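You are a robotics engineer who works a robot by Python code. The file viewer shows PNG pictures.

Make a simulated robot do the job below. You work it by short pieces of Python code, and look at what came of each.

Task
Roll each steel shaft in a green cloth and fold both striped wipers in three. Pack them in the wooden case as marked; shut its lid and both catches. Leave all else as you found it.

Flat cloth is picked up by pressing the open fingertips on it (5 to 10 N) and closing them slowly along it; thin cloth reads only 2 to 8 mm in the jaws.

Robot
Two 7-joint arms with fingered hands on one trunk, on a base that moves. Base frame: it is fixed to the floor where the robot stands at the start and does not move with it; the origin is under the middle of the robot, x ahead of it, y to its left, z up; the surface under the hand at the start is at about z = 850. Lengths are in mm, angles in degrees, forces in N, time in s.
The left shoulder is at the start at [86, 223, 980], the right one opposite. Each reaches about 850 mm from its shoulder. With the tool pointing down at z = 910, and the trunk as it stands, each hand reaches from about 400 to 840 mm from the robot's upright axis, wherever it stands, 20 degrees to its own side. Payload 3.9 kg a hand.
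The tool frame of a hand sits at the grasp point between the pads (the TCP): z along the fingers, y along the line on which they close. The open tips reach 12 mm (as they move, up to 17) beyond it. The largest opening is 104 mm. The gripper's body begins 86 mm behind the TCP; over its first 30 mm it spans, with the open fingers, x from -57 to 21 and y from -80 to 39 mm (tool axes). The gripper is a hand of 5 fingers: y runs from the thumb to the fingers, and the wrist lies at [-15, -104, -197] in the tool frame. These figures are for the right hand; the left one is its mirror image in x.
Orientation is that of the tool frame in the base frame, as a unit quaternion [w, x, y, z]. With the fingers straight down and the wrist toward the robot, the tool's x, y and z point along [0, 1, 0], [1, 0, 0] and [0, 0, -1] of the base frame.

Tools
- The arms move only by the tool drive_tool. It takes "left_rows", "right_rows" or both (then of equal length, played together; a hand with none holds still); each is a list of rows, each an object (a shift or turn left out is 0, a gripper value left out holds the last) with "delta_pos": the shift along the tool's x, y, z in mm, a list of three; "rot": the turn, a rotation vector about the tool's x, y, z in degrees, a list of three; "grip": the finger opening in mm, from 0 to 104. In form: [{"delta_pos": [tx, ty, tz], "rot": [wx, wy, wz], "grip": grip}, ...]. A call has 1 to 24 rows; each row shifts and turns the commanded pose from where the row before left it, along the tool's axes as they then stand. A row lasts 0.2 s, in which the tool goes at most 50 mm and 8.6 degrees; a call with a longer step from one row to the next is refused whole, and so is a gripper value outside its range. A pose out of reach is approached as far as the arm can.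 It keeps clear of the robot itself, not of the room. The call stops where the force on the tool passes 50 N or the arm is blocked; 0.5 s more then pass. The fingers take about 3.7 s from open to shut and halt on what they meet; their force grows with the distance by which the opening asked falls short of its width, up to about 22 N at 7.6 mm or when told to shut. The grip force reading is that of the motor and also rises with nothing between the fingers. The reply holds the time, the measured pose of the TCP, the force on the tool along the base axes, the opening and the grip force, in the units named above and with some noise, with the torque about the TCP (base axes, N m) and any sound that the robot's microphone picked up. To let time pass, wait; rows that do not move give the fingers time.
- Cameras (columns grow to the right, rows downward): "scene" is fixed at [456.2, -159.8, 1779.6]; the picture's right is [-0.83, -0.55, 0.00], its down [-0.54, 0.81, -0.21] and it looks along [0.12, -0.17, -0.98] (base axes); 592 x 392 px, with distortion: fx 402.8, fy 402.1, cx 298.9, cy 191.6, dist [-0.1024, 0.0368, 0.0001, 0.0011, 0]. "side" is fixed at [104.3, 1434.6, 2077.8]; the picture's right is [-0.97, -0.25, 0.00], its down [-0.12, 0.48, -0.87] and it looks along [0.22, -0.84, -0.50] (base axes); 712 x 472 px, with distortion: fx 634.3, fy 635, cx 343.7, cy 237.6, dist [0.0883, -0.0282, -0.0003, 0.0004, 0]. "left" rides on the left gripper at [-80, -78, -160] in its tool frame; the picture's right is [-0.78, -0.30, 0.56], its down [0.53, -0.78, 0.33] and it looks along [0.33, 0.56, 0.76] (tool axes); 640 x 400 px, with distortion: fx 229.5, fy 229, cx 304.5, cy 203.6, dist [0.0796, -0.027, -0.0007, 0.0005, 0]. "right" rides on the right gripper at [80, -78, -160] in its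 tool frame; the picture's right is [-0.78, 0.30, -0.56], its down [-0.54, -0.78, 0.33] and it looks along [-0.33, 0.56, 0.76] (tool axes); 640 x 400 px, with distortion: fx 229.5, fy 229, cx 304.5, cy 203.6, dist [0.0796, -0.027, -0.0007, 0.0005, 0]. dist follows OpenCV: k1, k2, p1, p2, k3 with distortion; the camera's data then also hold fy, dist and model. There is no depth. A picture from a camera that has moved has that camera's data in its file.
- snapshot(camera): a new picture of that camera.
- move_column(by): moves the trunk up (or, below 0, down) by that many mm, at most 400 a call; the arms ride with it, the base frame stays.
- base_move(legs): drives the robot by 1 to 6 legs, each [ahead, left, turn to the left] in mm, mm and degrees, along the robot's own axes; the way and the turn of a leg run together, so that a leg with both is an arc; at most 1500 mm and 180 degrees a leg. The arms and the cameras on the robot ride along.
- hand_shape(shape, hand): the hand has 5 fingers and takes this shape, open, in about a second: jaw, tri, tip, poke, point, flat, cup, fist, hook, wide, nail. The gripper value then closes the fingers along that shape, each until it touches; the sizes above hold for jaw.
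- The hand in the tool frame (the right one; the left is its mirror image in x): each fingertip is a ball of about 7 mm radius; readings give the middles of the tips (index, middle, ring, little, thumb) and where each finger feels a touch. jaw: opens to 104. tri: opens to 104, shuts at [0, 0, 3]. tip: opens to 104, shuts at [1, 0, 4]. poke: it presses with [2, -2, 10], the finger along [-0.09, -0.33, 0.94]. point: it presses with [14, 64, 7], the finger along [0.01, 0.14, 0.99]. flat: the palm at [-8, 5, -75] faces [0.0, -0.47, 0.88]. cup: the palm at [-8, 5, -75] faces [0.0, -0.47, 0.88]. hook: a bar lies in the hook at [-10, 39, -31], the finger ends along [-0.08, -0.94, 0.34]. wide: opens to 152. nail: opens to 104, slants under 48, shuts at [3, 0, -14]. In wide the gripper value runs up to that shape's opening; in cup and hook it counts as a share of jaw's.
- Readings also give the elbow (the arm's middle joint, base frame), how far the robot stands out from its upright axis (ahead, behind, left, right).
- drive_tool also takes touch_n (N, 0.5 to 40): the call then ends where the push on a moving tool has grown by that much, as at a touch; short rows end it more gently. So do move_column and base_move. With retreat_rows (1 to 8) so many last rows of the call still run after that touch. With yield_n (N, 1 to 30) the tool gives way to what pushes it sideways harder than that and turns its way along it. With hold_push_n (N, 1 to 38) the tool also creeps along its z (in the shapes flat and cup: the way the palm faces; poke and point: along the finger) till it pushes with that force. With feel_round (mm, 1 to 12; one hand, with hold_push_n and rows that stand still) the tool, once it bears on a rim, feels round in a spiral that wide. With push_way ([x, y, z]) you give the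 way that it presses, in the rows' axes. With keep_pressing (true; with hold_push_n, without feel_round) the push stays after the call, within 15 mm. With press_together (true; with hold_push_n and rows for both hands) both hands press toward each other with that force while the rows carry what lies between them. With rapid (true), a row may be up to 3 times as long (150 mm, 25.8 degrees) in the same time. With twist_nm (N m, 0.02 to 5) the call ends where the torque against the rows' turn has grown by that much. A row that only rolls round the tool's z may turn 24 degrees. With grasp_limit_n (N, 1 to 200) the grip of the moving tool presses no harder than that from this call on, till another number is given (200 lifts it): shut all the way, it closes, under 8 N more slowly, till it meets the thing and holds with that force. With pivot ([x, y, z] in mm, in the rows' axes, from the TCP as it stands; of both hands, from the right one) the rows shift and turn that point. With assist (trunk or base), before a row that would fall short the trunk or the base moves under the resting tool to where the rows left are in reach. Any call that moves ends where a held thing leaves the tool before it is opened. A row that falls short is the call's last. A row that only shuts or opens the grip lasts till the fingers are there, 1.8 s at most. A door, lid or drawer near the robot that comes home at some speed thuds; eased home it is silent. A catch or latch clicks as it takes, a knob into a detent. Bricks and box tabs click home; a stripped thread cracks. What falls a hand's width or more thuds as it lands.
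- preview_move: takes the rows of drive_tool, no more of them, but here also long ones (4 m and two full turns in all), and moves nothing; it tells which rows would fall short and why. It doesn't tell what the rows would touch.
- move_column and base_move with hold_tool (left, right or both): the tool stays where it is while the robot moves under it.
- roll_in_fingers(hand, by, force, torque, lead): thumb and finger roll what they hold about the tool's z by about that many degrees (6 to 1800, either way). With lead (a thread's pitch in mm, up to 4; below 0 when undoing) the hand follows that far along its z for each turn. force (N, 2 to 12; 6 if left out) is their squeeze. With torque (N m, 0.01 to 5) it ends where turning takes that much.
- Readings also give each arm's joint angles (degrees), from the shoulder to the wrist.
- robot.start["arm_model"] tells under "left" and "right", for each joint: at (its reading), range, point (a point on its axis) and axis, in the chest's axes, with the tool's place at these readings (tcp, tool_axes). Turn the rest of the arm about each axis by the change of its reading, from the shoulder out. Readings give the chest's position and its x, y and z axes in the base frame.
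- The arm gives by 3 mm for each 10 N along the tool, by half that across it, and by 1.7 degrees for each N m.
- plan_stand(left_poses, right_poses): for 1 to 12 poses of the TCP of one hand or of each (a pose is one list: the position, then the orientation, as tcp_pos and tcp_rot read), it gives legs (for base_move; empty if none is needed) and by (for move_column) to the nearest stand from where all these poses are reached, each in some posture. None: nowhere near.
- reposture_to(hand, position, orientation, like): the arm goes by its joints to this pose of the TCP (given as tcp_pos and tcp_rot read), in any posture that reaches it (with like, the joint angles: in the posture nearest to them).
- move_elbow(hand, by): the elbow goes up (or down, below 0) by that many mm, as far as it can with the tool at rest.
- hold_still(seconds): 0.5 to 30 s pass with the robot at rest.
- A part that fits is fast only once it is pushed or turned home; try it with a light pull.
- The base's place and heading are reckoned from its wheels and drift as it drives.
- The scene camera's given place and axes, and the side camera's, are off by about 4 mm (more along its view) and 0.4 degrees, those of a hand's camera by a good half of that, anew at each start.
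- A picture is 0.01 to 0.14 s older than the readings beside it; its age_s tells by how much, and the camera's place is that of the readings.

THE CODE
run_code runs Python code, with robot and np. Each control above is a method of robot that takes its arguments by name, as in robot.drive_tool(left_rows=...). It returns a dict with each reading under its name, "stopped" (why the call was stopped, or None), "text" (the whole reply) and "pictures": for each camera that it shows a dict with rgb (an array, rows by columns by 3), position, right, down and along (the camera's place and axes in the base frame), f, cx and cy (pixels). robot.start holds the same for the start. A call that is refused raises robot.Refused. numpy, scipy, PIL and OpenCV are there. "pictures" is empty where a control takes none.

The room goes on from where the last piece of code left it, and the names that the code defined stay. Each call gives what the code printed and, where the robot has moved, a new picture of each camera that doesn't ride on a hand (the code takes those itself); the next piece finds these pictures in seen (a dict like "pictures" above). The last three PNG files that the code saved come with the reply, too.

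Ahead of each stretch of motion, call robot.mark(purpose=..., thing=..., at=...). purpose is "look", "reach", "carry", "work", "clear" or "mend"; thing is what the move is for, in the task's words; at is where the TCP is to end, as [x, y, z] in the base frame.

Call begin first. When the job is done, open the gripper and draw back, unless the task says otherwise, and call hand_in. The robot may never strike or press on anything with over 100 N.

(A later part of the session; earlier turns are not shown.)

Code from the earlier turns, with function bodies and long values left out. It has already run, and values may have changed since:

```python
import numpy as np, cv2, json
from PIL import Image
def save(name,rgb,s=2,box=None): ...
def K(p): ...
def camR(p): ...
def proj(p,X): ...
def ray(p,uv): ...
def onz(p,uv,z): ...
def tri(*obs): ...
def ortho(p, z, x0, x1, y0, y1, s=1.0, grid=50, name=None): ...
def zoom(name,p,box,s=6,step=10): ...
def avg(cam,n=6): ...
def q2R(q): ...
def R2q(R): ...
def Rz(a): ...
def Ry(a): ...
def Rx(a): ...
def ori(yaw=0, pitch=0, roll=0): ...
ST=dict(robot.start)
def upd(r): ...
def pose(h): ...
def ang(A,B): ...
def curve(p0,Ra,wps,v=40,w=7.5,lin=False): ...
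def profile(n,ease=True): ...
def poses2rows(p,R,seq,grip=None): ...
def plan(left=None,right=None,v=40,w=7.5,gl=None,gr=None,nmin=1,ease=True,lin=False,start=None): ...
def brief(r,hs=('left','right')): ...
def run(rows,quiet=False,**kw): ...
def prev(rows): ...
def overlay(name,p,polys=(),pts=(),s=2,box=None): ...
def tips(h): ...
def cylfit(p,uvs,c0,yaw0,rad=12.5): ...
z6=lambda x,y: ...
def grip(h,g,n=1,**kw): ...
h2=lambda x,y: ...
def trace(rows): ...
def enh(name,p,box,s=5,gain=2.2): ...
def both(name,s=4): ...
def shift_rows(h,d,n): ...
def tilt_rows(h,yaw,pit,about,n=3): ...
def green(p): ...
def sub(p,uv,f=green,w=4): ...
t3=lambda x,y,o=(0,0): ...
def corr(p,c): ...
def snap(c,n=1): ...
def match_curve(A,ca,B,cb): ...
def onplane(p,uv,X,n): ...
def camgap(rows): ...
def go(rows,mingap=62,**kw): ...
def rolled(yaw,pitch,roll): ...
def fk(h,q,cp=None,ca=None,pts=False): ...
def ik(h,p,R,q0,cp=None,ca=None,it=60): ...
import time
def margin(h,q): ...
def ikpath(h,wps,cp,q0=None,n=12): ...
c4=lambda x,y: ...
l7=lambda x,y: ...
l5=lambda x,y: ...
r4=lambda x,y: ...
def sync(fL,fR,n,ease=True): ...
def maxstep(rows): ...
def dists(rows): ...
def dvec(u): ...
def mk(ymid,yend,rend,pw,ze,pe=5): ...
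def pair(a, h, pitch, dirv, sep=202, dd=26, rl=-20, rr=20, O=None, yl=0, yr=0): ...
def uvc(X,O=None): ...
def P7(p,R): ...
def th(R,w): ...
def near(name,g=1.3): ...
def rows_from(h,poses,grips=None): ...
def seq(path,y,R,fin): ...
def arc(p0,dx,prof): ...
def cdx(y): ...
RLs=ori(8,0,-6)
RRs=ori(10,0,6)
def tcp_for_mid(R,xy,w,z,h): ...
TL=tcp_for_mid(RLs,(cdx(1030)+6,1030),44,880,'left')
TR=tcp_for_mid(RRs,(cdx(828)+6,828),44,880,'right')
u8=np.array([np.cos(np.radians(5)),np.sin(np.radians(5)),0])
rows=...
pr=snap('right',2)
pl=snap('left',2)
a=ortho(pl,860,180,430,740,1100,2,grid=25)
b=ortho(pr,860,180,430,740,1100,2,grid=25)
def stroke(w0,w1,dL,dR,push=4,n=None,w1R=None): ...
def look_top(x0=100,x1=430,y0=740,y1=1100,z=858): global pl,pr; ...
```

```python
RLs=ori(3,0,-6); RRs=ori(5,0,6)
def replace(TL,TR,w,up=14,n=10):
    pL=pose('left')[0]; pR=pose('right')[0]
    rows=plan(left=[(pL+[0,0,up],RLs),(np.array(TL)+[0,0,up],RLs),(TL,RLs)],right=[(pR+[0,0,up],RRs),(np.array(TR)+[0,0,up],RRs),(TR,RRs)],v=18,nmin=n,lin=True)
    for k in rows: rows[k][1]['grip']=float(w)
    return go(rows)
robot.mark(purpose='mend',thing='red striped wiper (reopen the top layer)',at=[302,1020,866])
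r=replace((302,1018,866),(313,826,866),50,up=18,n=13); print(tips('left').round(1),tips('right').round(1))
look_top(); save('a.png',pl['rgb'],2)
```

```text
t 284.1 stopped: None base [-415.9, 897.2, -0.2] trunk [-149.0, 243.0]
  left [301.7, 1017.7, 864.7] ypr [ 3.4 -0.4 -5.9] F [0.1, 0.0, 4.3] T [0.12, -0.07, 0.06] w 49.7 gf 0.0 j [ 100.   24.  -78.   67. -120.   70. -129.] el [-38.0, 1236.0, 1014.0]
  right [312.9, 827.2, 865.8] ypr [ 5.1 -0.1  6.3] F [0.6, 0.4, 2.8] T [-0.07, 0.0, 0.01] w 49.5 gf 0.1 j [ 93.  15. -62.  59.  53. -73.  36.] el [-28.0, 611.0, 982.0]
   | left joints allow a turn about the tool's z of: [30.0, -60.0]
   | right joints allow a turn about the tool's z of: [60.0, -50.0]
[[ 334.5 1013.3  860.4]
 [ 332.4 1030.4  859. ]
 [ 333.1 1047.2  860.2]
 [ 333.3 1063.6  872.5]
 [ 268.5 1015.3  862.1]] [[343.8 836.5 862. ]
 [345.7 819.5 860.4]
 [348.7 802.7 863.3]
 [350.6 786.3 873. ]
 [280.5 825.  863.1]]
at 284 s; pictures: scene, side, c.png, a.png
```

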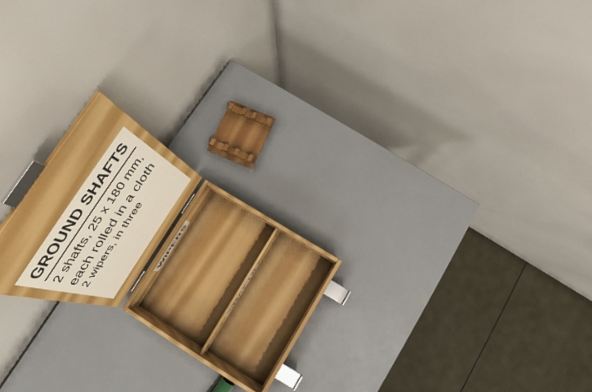

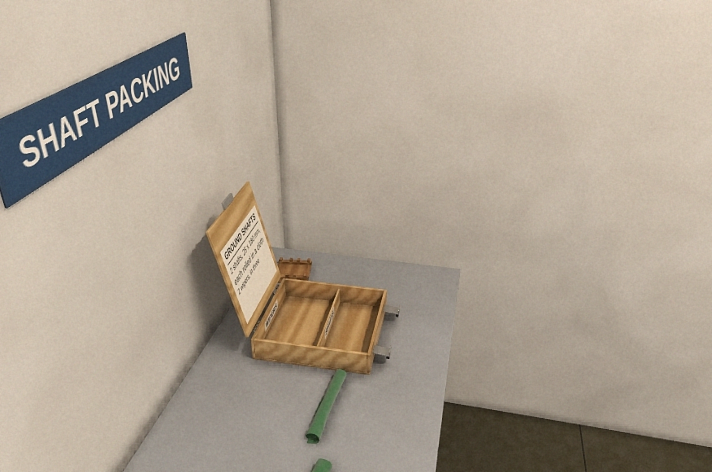

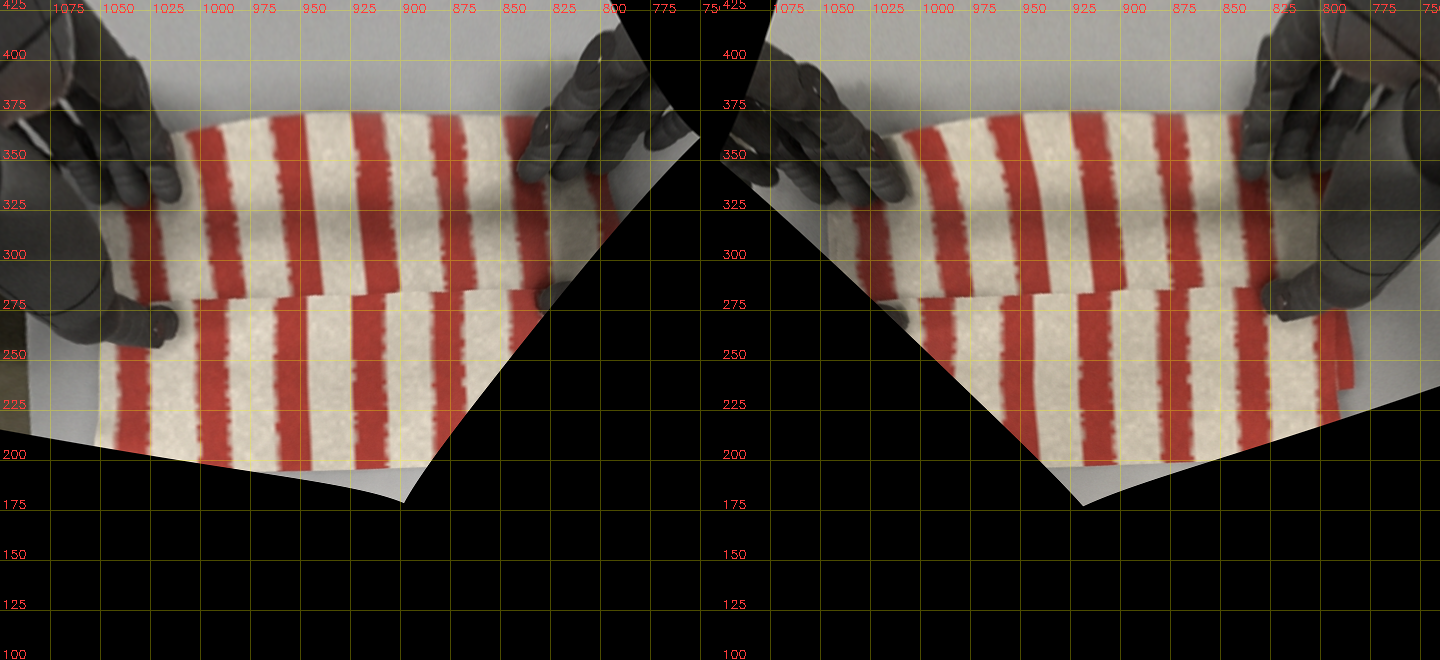

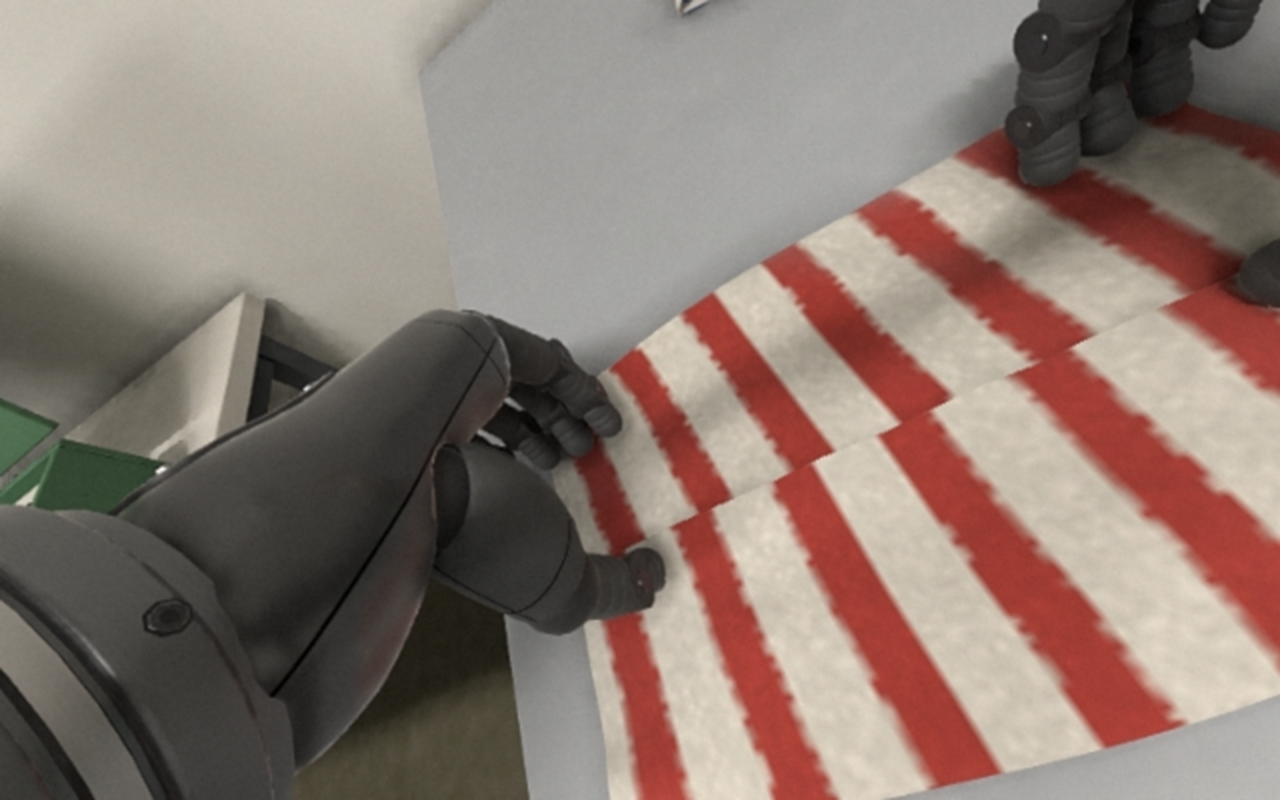

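```python
u4=np.array([np.cos(np.radians(4)),np.sin(np.radians(4)),0])
rows={'left_rows':shift_rows('left',-u4*27,12)+[{},{}],'right_rows':shift_rows('right',-u4*27,12)+[{},{}]}
for k in rows:
    for i in range(12): rows[k][i]['grip']=float(min(104,50+5*(i+1)))
r=go(rows,hold_push_n=4); print(tips('left').round(1),tips('right').round(1))
look_top(); import shutil; shutil.copy('c.png','b.png')
rows={'left_rows':shift_rows('left',(0,0,20),2)+shift_rows('left',(-10,0,35),3),'right_rows':shift_rows('right',(0,0,20),2)+shift_rows('right',(-10,0,35),3)}
for k in rows: rows[k][1]['grip']=54.0
r=go(rows); look_top(80,430); save('a.png',pl['rgb'],2)
```

```text
t 287.5 stopped: None base [-415.9, 897.2, -0.2] trunk [-149.0, 243.0]
  left [275.5, 1015.7, 863.3] ypr [ 3.2  0.1 -5.9] F [1.7, -0.1, 5.3] T [0.12, -0.31, 0.02] w 103.0 gf 0.0 j [ 100.   27.  -79.   77. -121.   72. -124.] el [-46.0, 1256.0, 1012.0]
  right [286.7, 825.2, 864.2] ypr [5.1 0.2 6.2] F [1.7, 0.4, 3.7] T [-0.09, -0.11, 0.0] w 98.2 gf 0.1 j [ 91.  19. -62.  70.  52. -76.  41.] el [-35.0, 588.0, 970.0]
   | left_mean force: [1.38, -0.36, 3.36]
   | right_mean force: [1.57, 0.08, 3.45]
   | left joints allow a turn about the tool's z of: [30.0, -80.0]
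   | right joints allow a turn about the tool's z of: [70.0, -70.0]
[[ 332.  1012.3  859.6]
 [ 336.4 1030.3  860.1]
 [ 332.4 1046.5  859.6]
 [ 329.5 1064.2  877.9]
 [ 216.3 1011.9  860.7]] [[344.8 836.9 862. ]
 [345.9 820.2 859.9]
 [348.9 802.7 861.8]
 [347.  785.6 878.8]
 [227.5 821.  862. ]]
t 289.1 stopped: None base [-416.0, 897.2, -0.2] trunk [-149.0, 243.0]
  left [265.0, 1016.1, 915.4] ypr [ 3.4 -0.6 -5.9] F [0.2, -0.4, -0.2] T [0.07, 0.02, 0.04] w 55.9 gf 4.8 j [ 104.   28.  -77.   77. -117.   78. -125.] el [-47.0, 1256.0, 1038.0]
  right [277.0, 825.2, 917.9] ypr [ 5.1 -0.2  6.3] F [0.3, 0.5, 0.1] T [-0.06, 0.05, -0.02] w 55.9 gf 0.0 j [ 96.  18. -60.  70.  54. -82.  41.] el [-32.0, 590.0, 996.0]
   | left joints allow a turn about the tool's z of: [30.0, -80.0]
   | right joints allow a turn about the tool's z of: [70.0, -70.0]
at 289 s; pictures: scene, side, b.png, c.png, a.png
```

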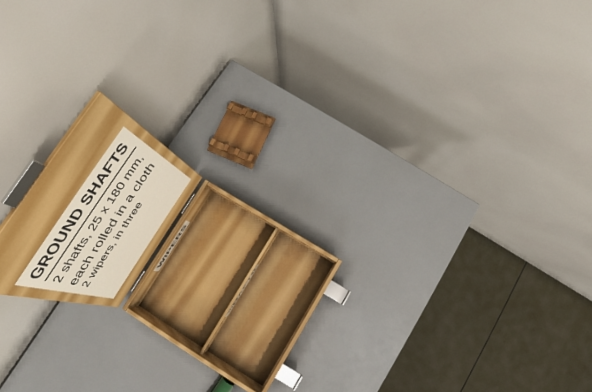

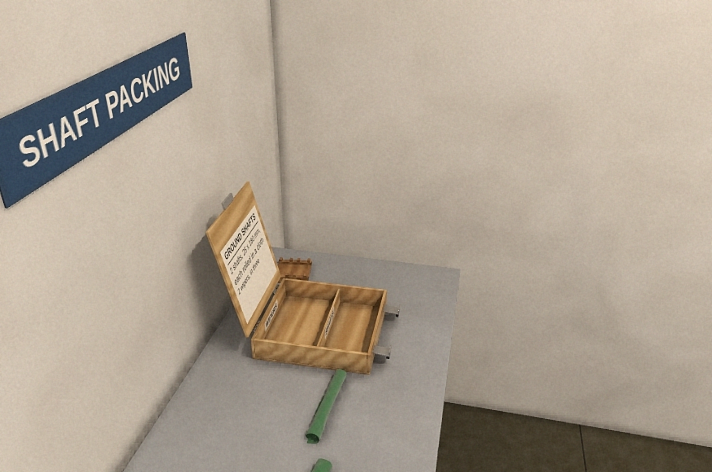

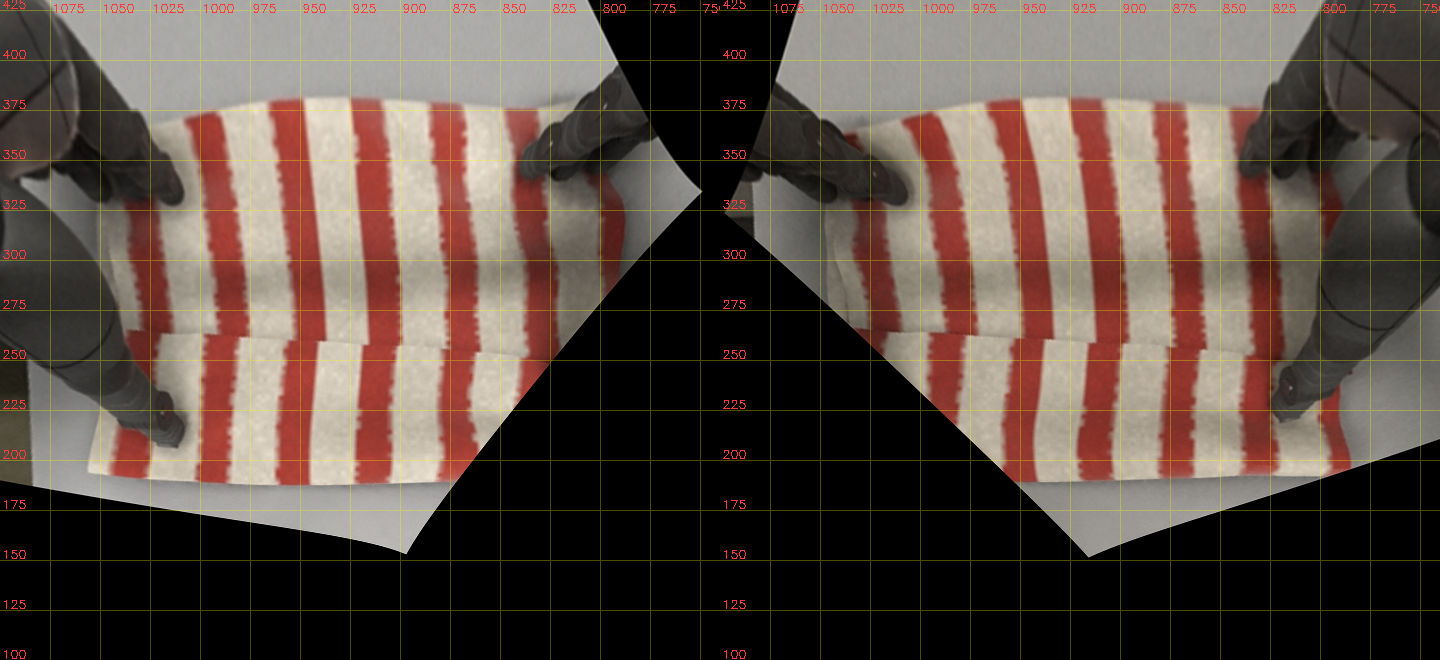

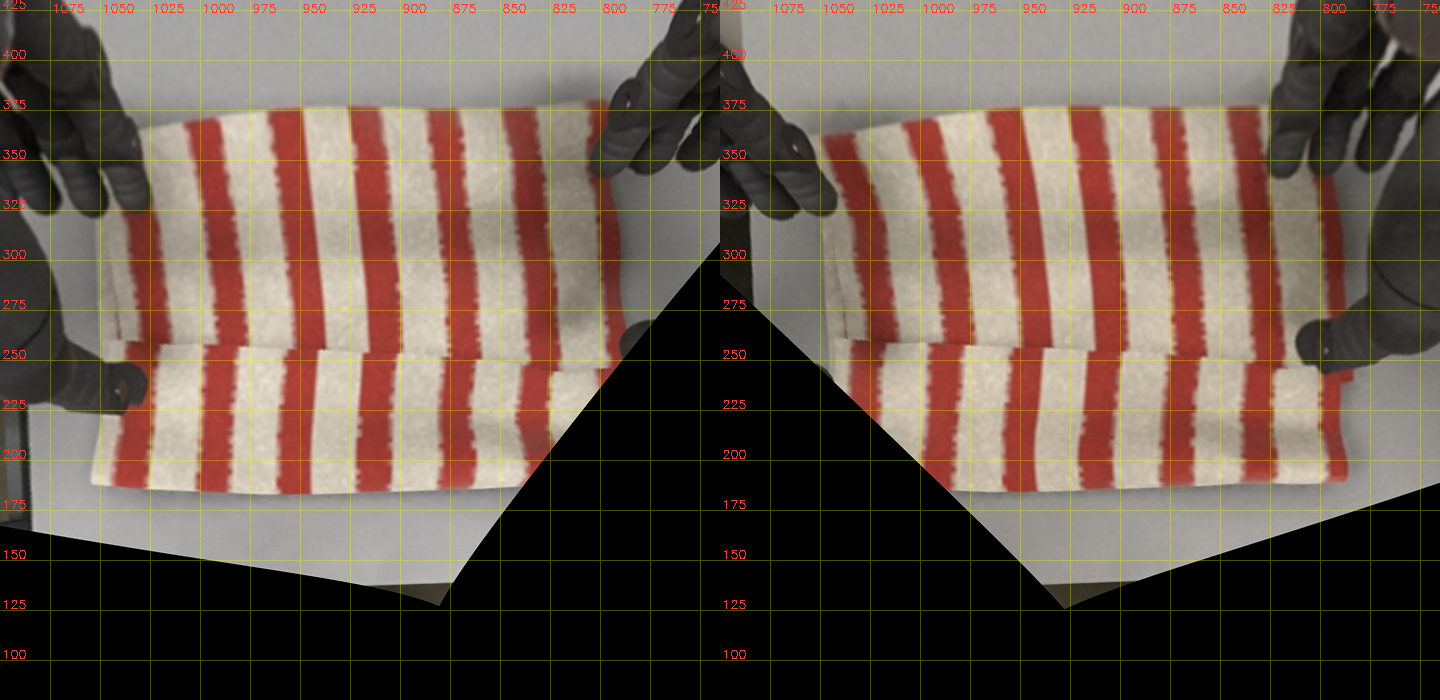

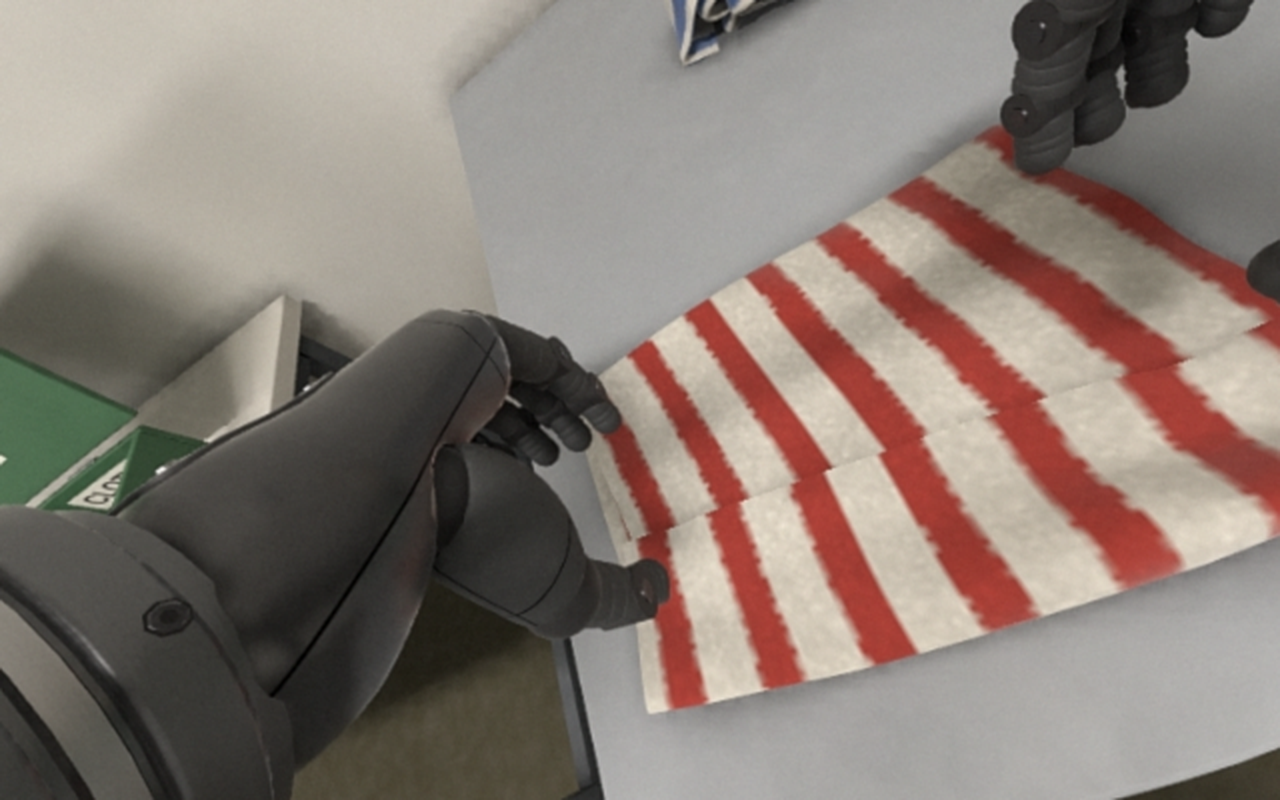

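```python
RLs=ori(3,2.5,-6); RRs=ori(4,2.5,6)
TL=np.array([240,1019,866.5]); TR=np.array([256,826,866.5])
rows=plan(left=[(TL+[0,0,15],RLs),(TL,RLs)],right=[(TR+[0,0,15],RRs),(TR,RRs)],v=18)
robot.mark(purpose='mend',thing='red striped wiper (shorten the inner flap)',at=TL.tolist())
r=go(rows); F0={h:(np.array(ST[h+'_contact_force']),np.array(ST[h+'_ft_torque'])) for h in('left','right')}
print(tips('left').round(1),tips('right').round(1))
look_top(80,430)
```

```text
t 290.5 stopped: None base [-415.9, 897.2, -0.2] trunk [-149.0, 243.0]
  left [240.2, 1019.6, 866.2] ypr [ 3.   2.2 -5.8] F [0.3, -0.5, -0.2] T [0.07, 0.04, 0.05] w 53.6 gf 0.0 j [  99.   33.  -79.   89. -124.   75. -118.] el [-60.0, 1285.0, 1010.0]
  right [255.6, 825.2, 865.7] ypr [4.  2.2 6. ] F [0.3, 0.3, 0.6] T [-0.04, 0.08, -0.01] w 54.5 gf 0.1 j [ 89.  23. -63.  82.  49. -79.  49.] el [-45.0, 564.0, 961.0]
   | left joints allow a turn about the tool's z of: [40.0, -100.0]
   | right joints allow a turn about the tool's z of: [90.0, -90.0]
[[ 274.2 1014.7  864.3]
 [ 273.9 1031.7  862.4]
 [ 272.1 1048.1  865.1]
 [ 273.3 1065.3  875.2]
 [ 205.7 1017.5  862. ]] [[289.  834.  864. ]
 [290.2 817.3 862. ]
 [291.2 799.5 864.2]
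 [294.  784.4 874.6]
 [221.5 823.3 861.5]]
at 291 s; pictures: scene, side, c.png
```

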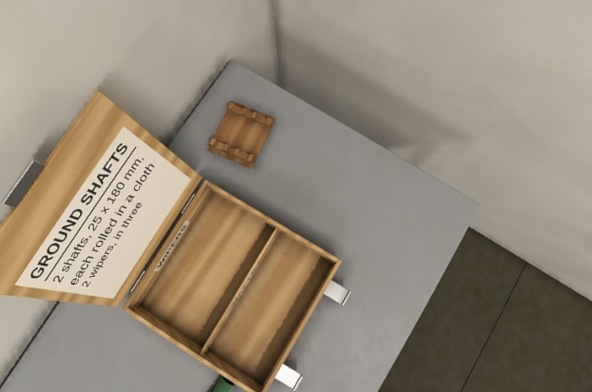

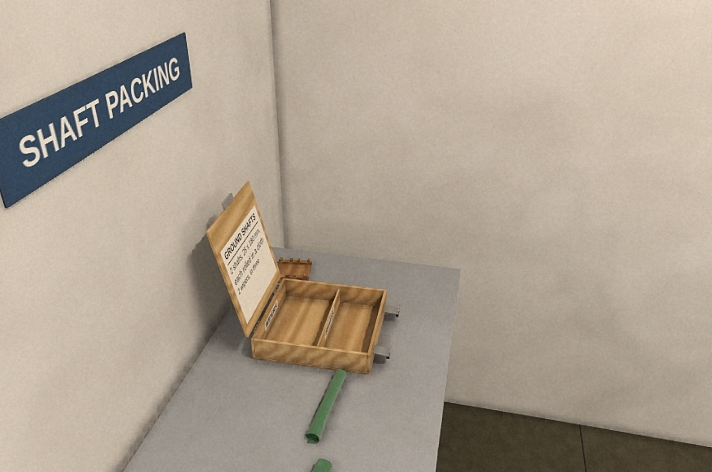

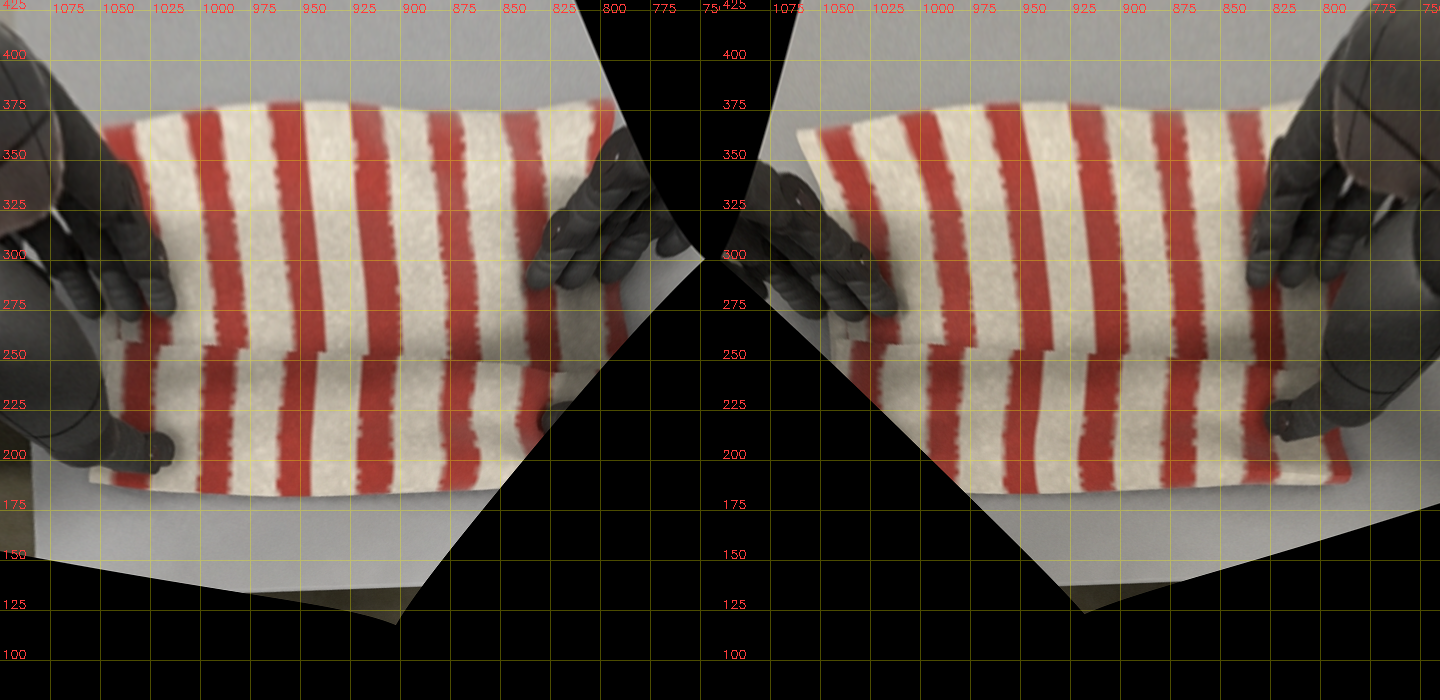

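```python
def cop():
    for h in('left','right'):
        F=np.array(ST.get(h+'_mean force',ST[h+'_contact_force']))-F0[h][0]; T=np.array(ST[h+'_ft_torque'])-F0[h][1]
        print(h,'F',F.round(1),'cop x mm',round(-1000*(T[1]+0.011*F[0])/max(F[2],.3)))
r=run({'left_rows':[{}]*4,'right_rows':[{}]*4},hold_push_n=5,quiet=True); cop()
n=8
rows={'left_rows':shift_rows('left',u4*20,n)+[{},{}],'right_rows':shift_rows('right',u4*11,n)+[{},{}]}
for i in range(n): rows['left_rows'][i]['grip']=54+40*(i+1)/n
for i in range(1,n,2): rows['right_rows'][i]['grip']=54+22*(i+1)/n
r=go(rows,hold_push_n=5); cop(); print(tips('left').round(1),tips('right').round(1))
look_top(80,430)
```

```text
left F [0.1 0.5 3.7] cop x mm -65
right F [ 0.2 -0.1  3.2] cop x mm -78
t 294.3 stopped: None base [-416.0, 897.2, -0.2] trunk [-149.0, 243.0]
  left [259.7, 1019.3, 862.5] ypr [ 3.  2. -6.] F [-0.3, -0.6, 5.1] T [0.03, 0.2, 0.05] w 92.9 gf 0.0 j [  99.   31.  -79.   83. -123.   72. -120.] el [-54.0, 1272.0, 1009.0]
  right [265.7, 827.0, 865.3] ypr [4.  1.8 6.1] F [-0.8, -0.1, 7.3] T [-0.05, 0.43, 0.02] w 66.5 gf 3.5 j [ 90.  21. -63.  78.  49. -78.  47.] el [-41.0, 573.0, 963.0]
   | left_mean force: [0.42, -0.78, 4.18]
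   | right_mean force: [-0.23, -0.05, 5.66]
   | left joints allow a turn about the tool's z of: [30.0, -90.0]
   | right joints allow a turn about the tool's z of: [90.0, -90.0]
left F [ 0.1 -0.3  4.4] cop x mm -37
right F [-0.5 -0.4  5.1] cop x mm -68
[[ 313.6 1015.4  860.1]
 [ 314.4 1033.1  859.3]
 [ 312.2 1050.1  860.7]
 [ 309.2 1066.   875. ]
 [ 202.  1016.5  858. ]] [[302.9 836.3 863.6]
 [305.6 819.5 862. ]
 [306.1 801.5 863.6]
 [307.5 787.8 874.9]
 [227.2 824.6 860.2]]
at 294 s; pictures: scene, side, c.png
```

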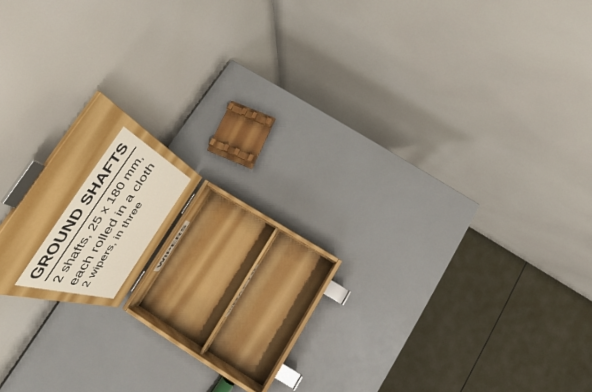

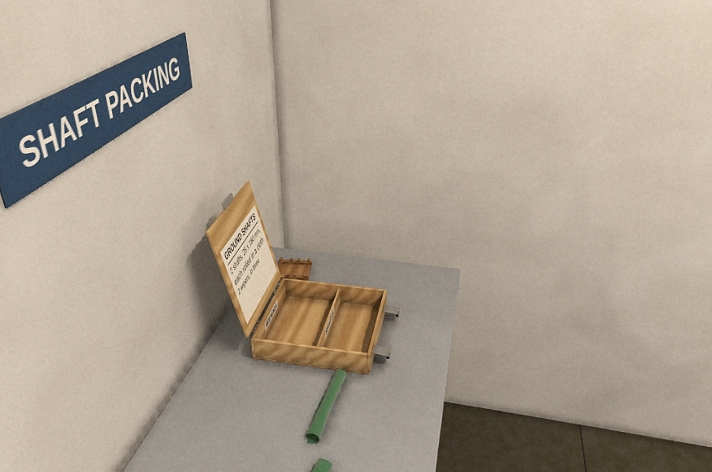

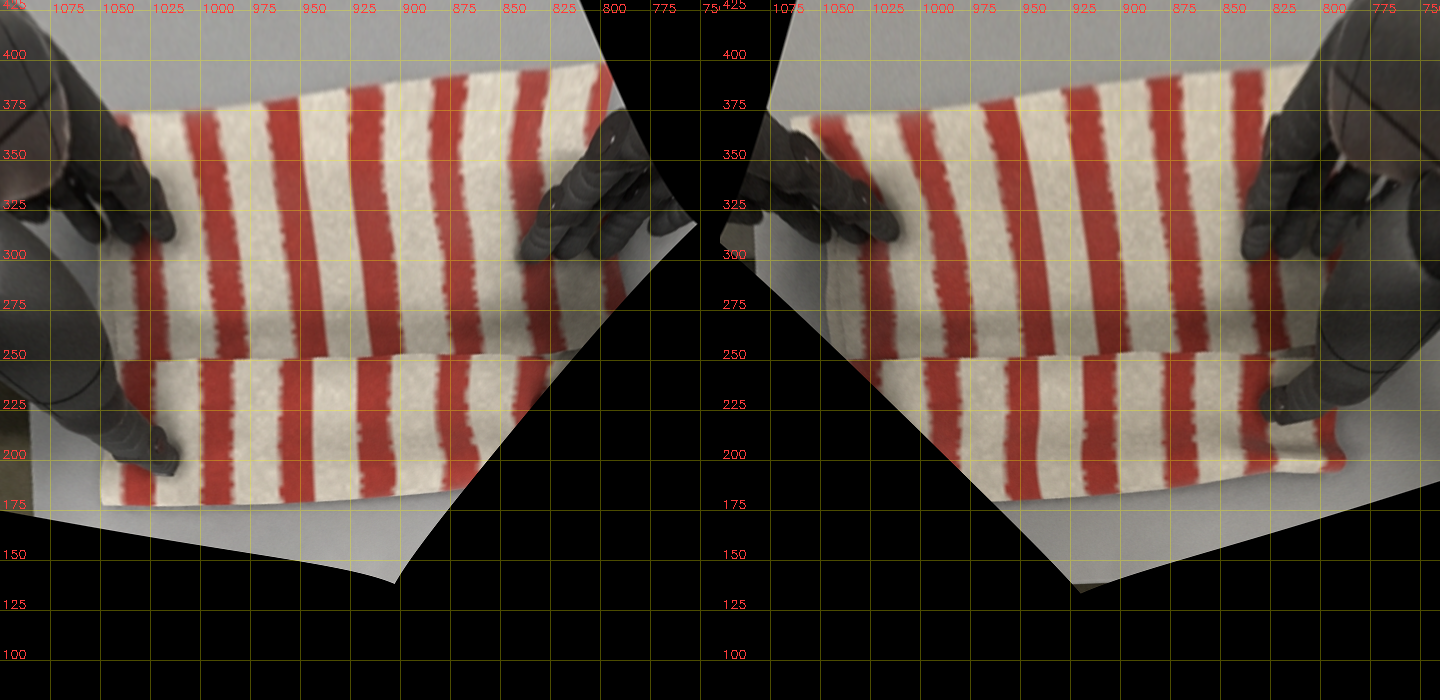

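```python
RLs=ori(3,0.5,-6); RRs=ori(4,0.5,6)
robot.mark(purpose='mend',thing='red striped wiper (drop the top layer open over the edge)',at=[205,1012,865])
r=replace((316,1020,866),(338,829,866.5),50,up=20,n=11)
pL=pose('left')[0]; pR=pose('right')[0]
rows=plan(left=[(pL-u4*110,pose('left')[1])],right=[(pR-u4*118,pose('right')[1])],v=14)
r=go(rows,hold_push_n=3.5); time.sleep(1)
look_top(60,400); save('a.png',pl['rgb'],2); save('b.png',pr['rgb'],2)
```

```text
t 295.5 stopped: stopped in row 4 (right hand): the held thing left the tool; the commanded pose is now the measured one base [-415.9, 897.2, -0.2] trunk [-149.0, 243.0]
  left [266.6, 1020.0, 879.9] ypr [ 3.   0.8 -6.3] F [-0.2, -0.7, -0.4] T [0.08, -0.05, 0.08] w 56.6 gf 1.9 j [ 101.   30.  -78.   80. -120.   74. -123.] el [-51.0, 1267.0, 1019.0]
  right [277.5, 827.2, 881.8] ypr [4.  1.3 5.7] F [0.3, 0.5, 0.5] T [-0.08, 0.08, -0.03] w 47.4 gf 0.1 j [ 92.  20. -62.  74.  50. -79.  44.] el [-36.0, 584.0, 976.0]
   | left joints allow a turn about the tool's z of: [30.0, -90.0]
   | right joints allow a turn about the tool's z of: [80.0, -80.0]
t 298.3 stopped: None base [-415.9, 897.2, -0.2] trunk [-149.0, 243.0]
  left [156.8, 1010.4, 863.7] ypr [ 3.1  1.1 -6.3] F [0.9, 0.1, 2.5] T [0.06, -0.1, 0.03] w 50.1 gf 0.1 j [  99.   39.  -79.  109. -124.   82. -106.] el [-79.0, 1314.0, 1009.0]
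  right [159.3, 819.8, 866.8] ypr [3.9 1.4 5.7] F [0.5, 0.4, 0.4] T [-0.08, 0.09, -0.02] w 49.0 gf 0.1 j [ 85.  31. -60. 106.  48. -90.  60.] el [-67.0, 524.0, 943.0]
   | left joints allow a turn about the tool's z of: [50.0, -300.0]
   | right joints allow a turn about the tool's z of: [140.0, -160.0]
at 298 s; pictures: scene, side, c.png, a.png, b.png
```

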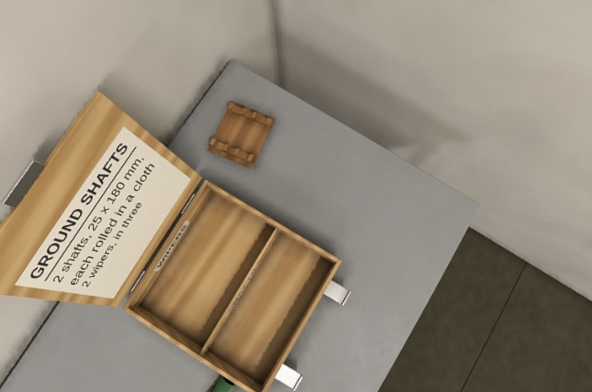

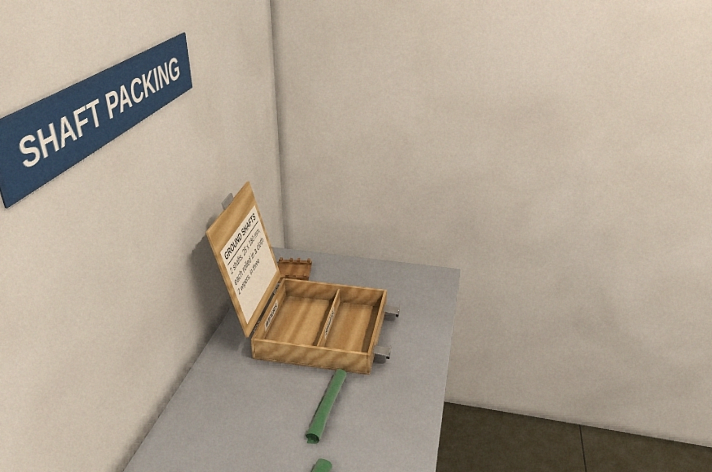

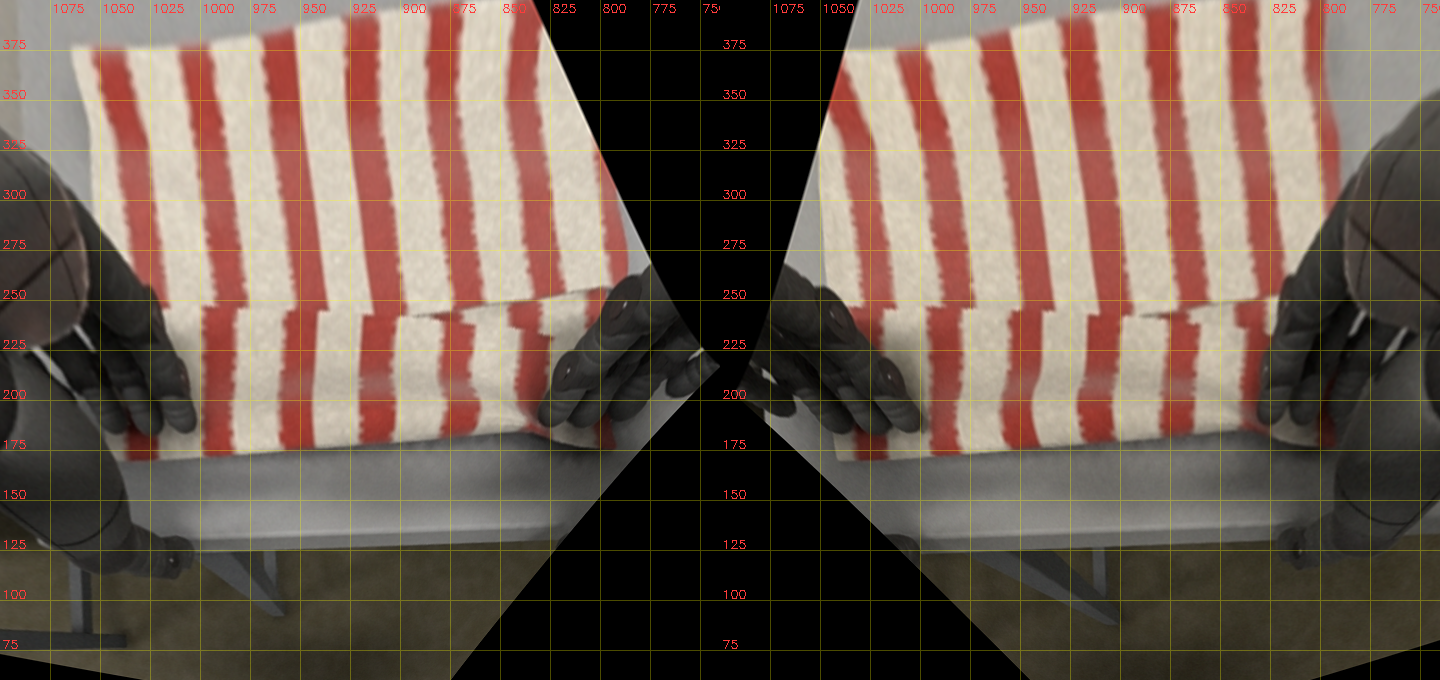

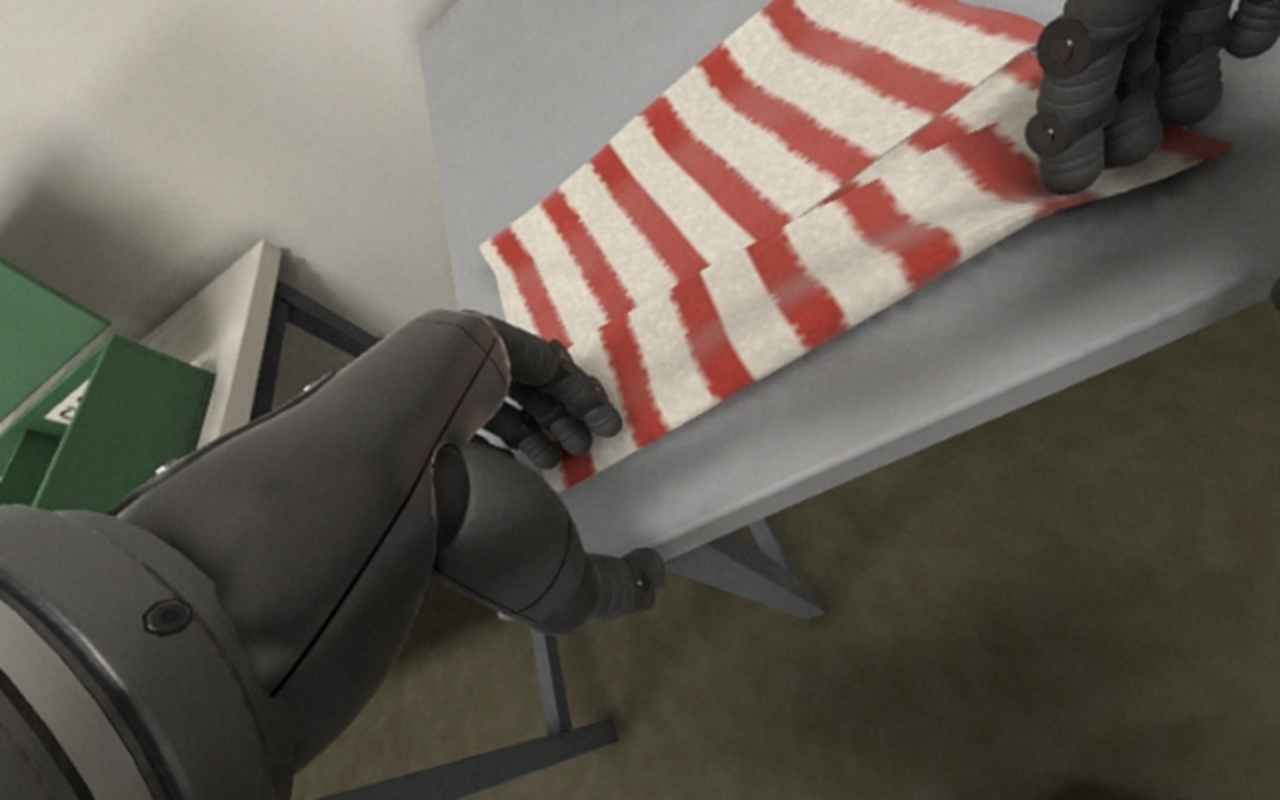

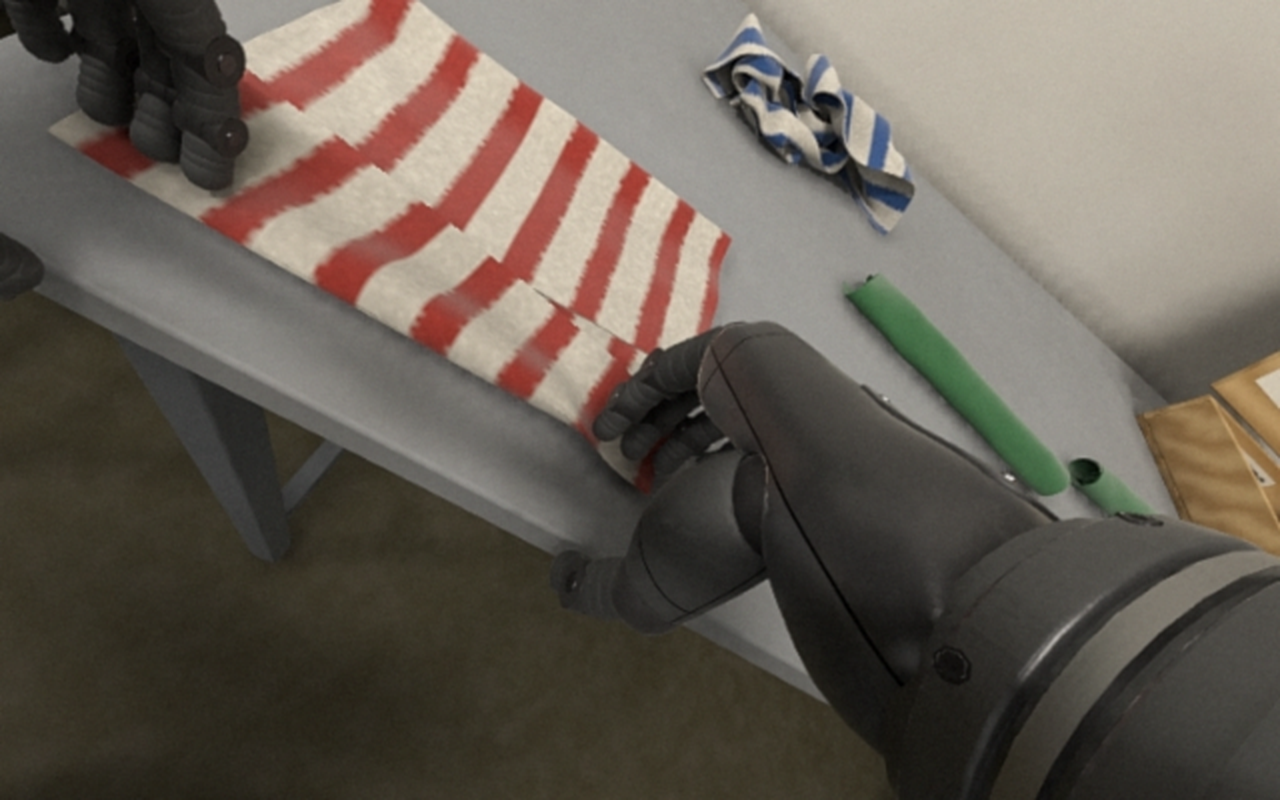

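```python
def must(r):
    if r.get('stopped'): raise RuntimeError('stopped: '+r['stopped'])
    return r
pL=pose('left')[0]; pR=pose('right')[0]
TL=np.array([306,1020,866.]); TR=np.array([326,829,866.5])
rows=plan(left=[(pL+[6,0,22],RLs),(TL+[-20,0,26],RLs),(TL,RLs)],right=[(pR+[6,0,22],RRs),(TR+[-20,0,26],RRs),(TR,RRs)],v=26)
r=must(go(rows))
pL=pose('left')[0]; pR=pose('right')[0]
rows=plan(left=[(pL-u4*106,pose('left')[1])],right=[(pR-u4*110,pose('right')[1])],v=14)
for k in rows: rows[k]=[{},{}]+rows[k]
r=must(go(rows,hold_push_n=3.5)); time.sleep(1)
look_top(60,400); save('a.png',pl['rgb'],2); save('b.png',pr['rgb'],2)
```

```text
t 300.8 stopped: None base [-416.0, 897.2, -0.2] trunk [-149.0, 243.0]
  left [305.7, 1020.3, 864.5] ypr [ 2.9  0.2 -6.1] F [0.0, -0.5, 1.2] T [0.05, -0.02, 0.03] w 49.9 gf 0.1 j [ 100.   24.  -78.   67. -120.   69. -130.] el [-38.0, 1238.0, 1014.0]
  right [326.6, 829.3, 866.3] ypr [4.  0.6 5.9] F [0.3, 0.4, 0.5] T [-0.07, 0.07, -0.01] w 49.0 gf 0.1 j [ 94.  12. -61.  55.  50. -72.  35.] el [-25.0, 626.0, 982.0]
   | left joints allow a turn about the tool's z of: [30.0, -70.0]
   | right joints allow a turn about the tool's z of: [50.0, -50.0]
t 303.7 stopped: None base [-416.0, 897.2, -0.2] trunk [-149.0, 243.0]
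  left [200.9, 1012.5, 864.1] ypr [ 3.1  0.6 -6.1] F [1.3, -0.3, 3.6] T [0.08, -0.09, 0.03] w 49.7 gf 0.1 j [  99.   36.  -79.   98. -123.   78. -112.] el [-67.0, 1297.0, 1010.0]
  right [216.8, 822.1, 864.3] ypr [4.  0.9 5.9] F [1.2, 0.8, 4.2] T [-0.11, -0.09, -0.02] w 50.1 gf 0.0 j [ 86.  26. -59.  91.  48. -85.  52.] el [-53.0, 551.0, 945.0]
   | left joints allow a turn about the tool's z of: [40.0, -120.0]
   | right joints allow a turn about the tool's z of: [110.0, -110.0]
at 306 s; pictures: scene, side, c.png, a.png, b.png
```

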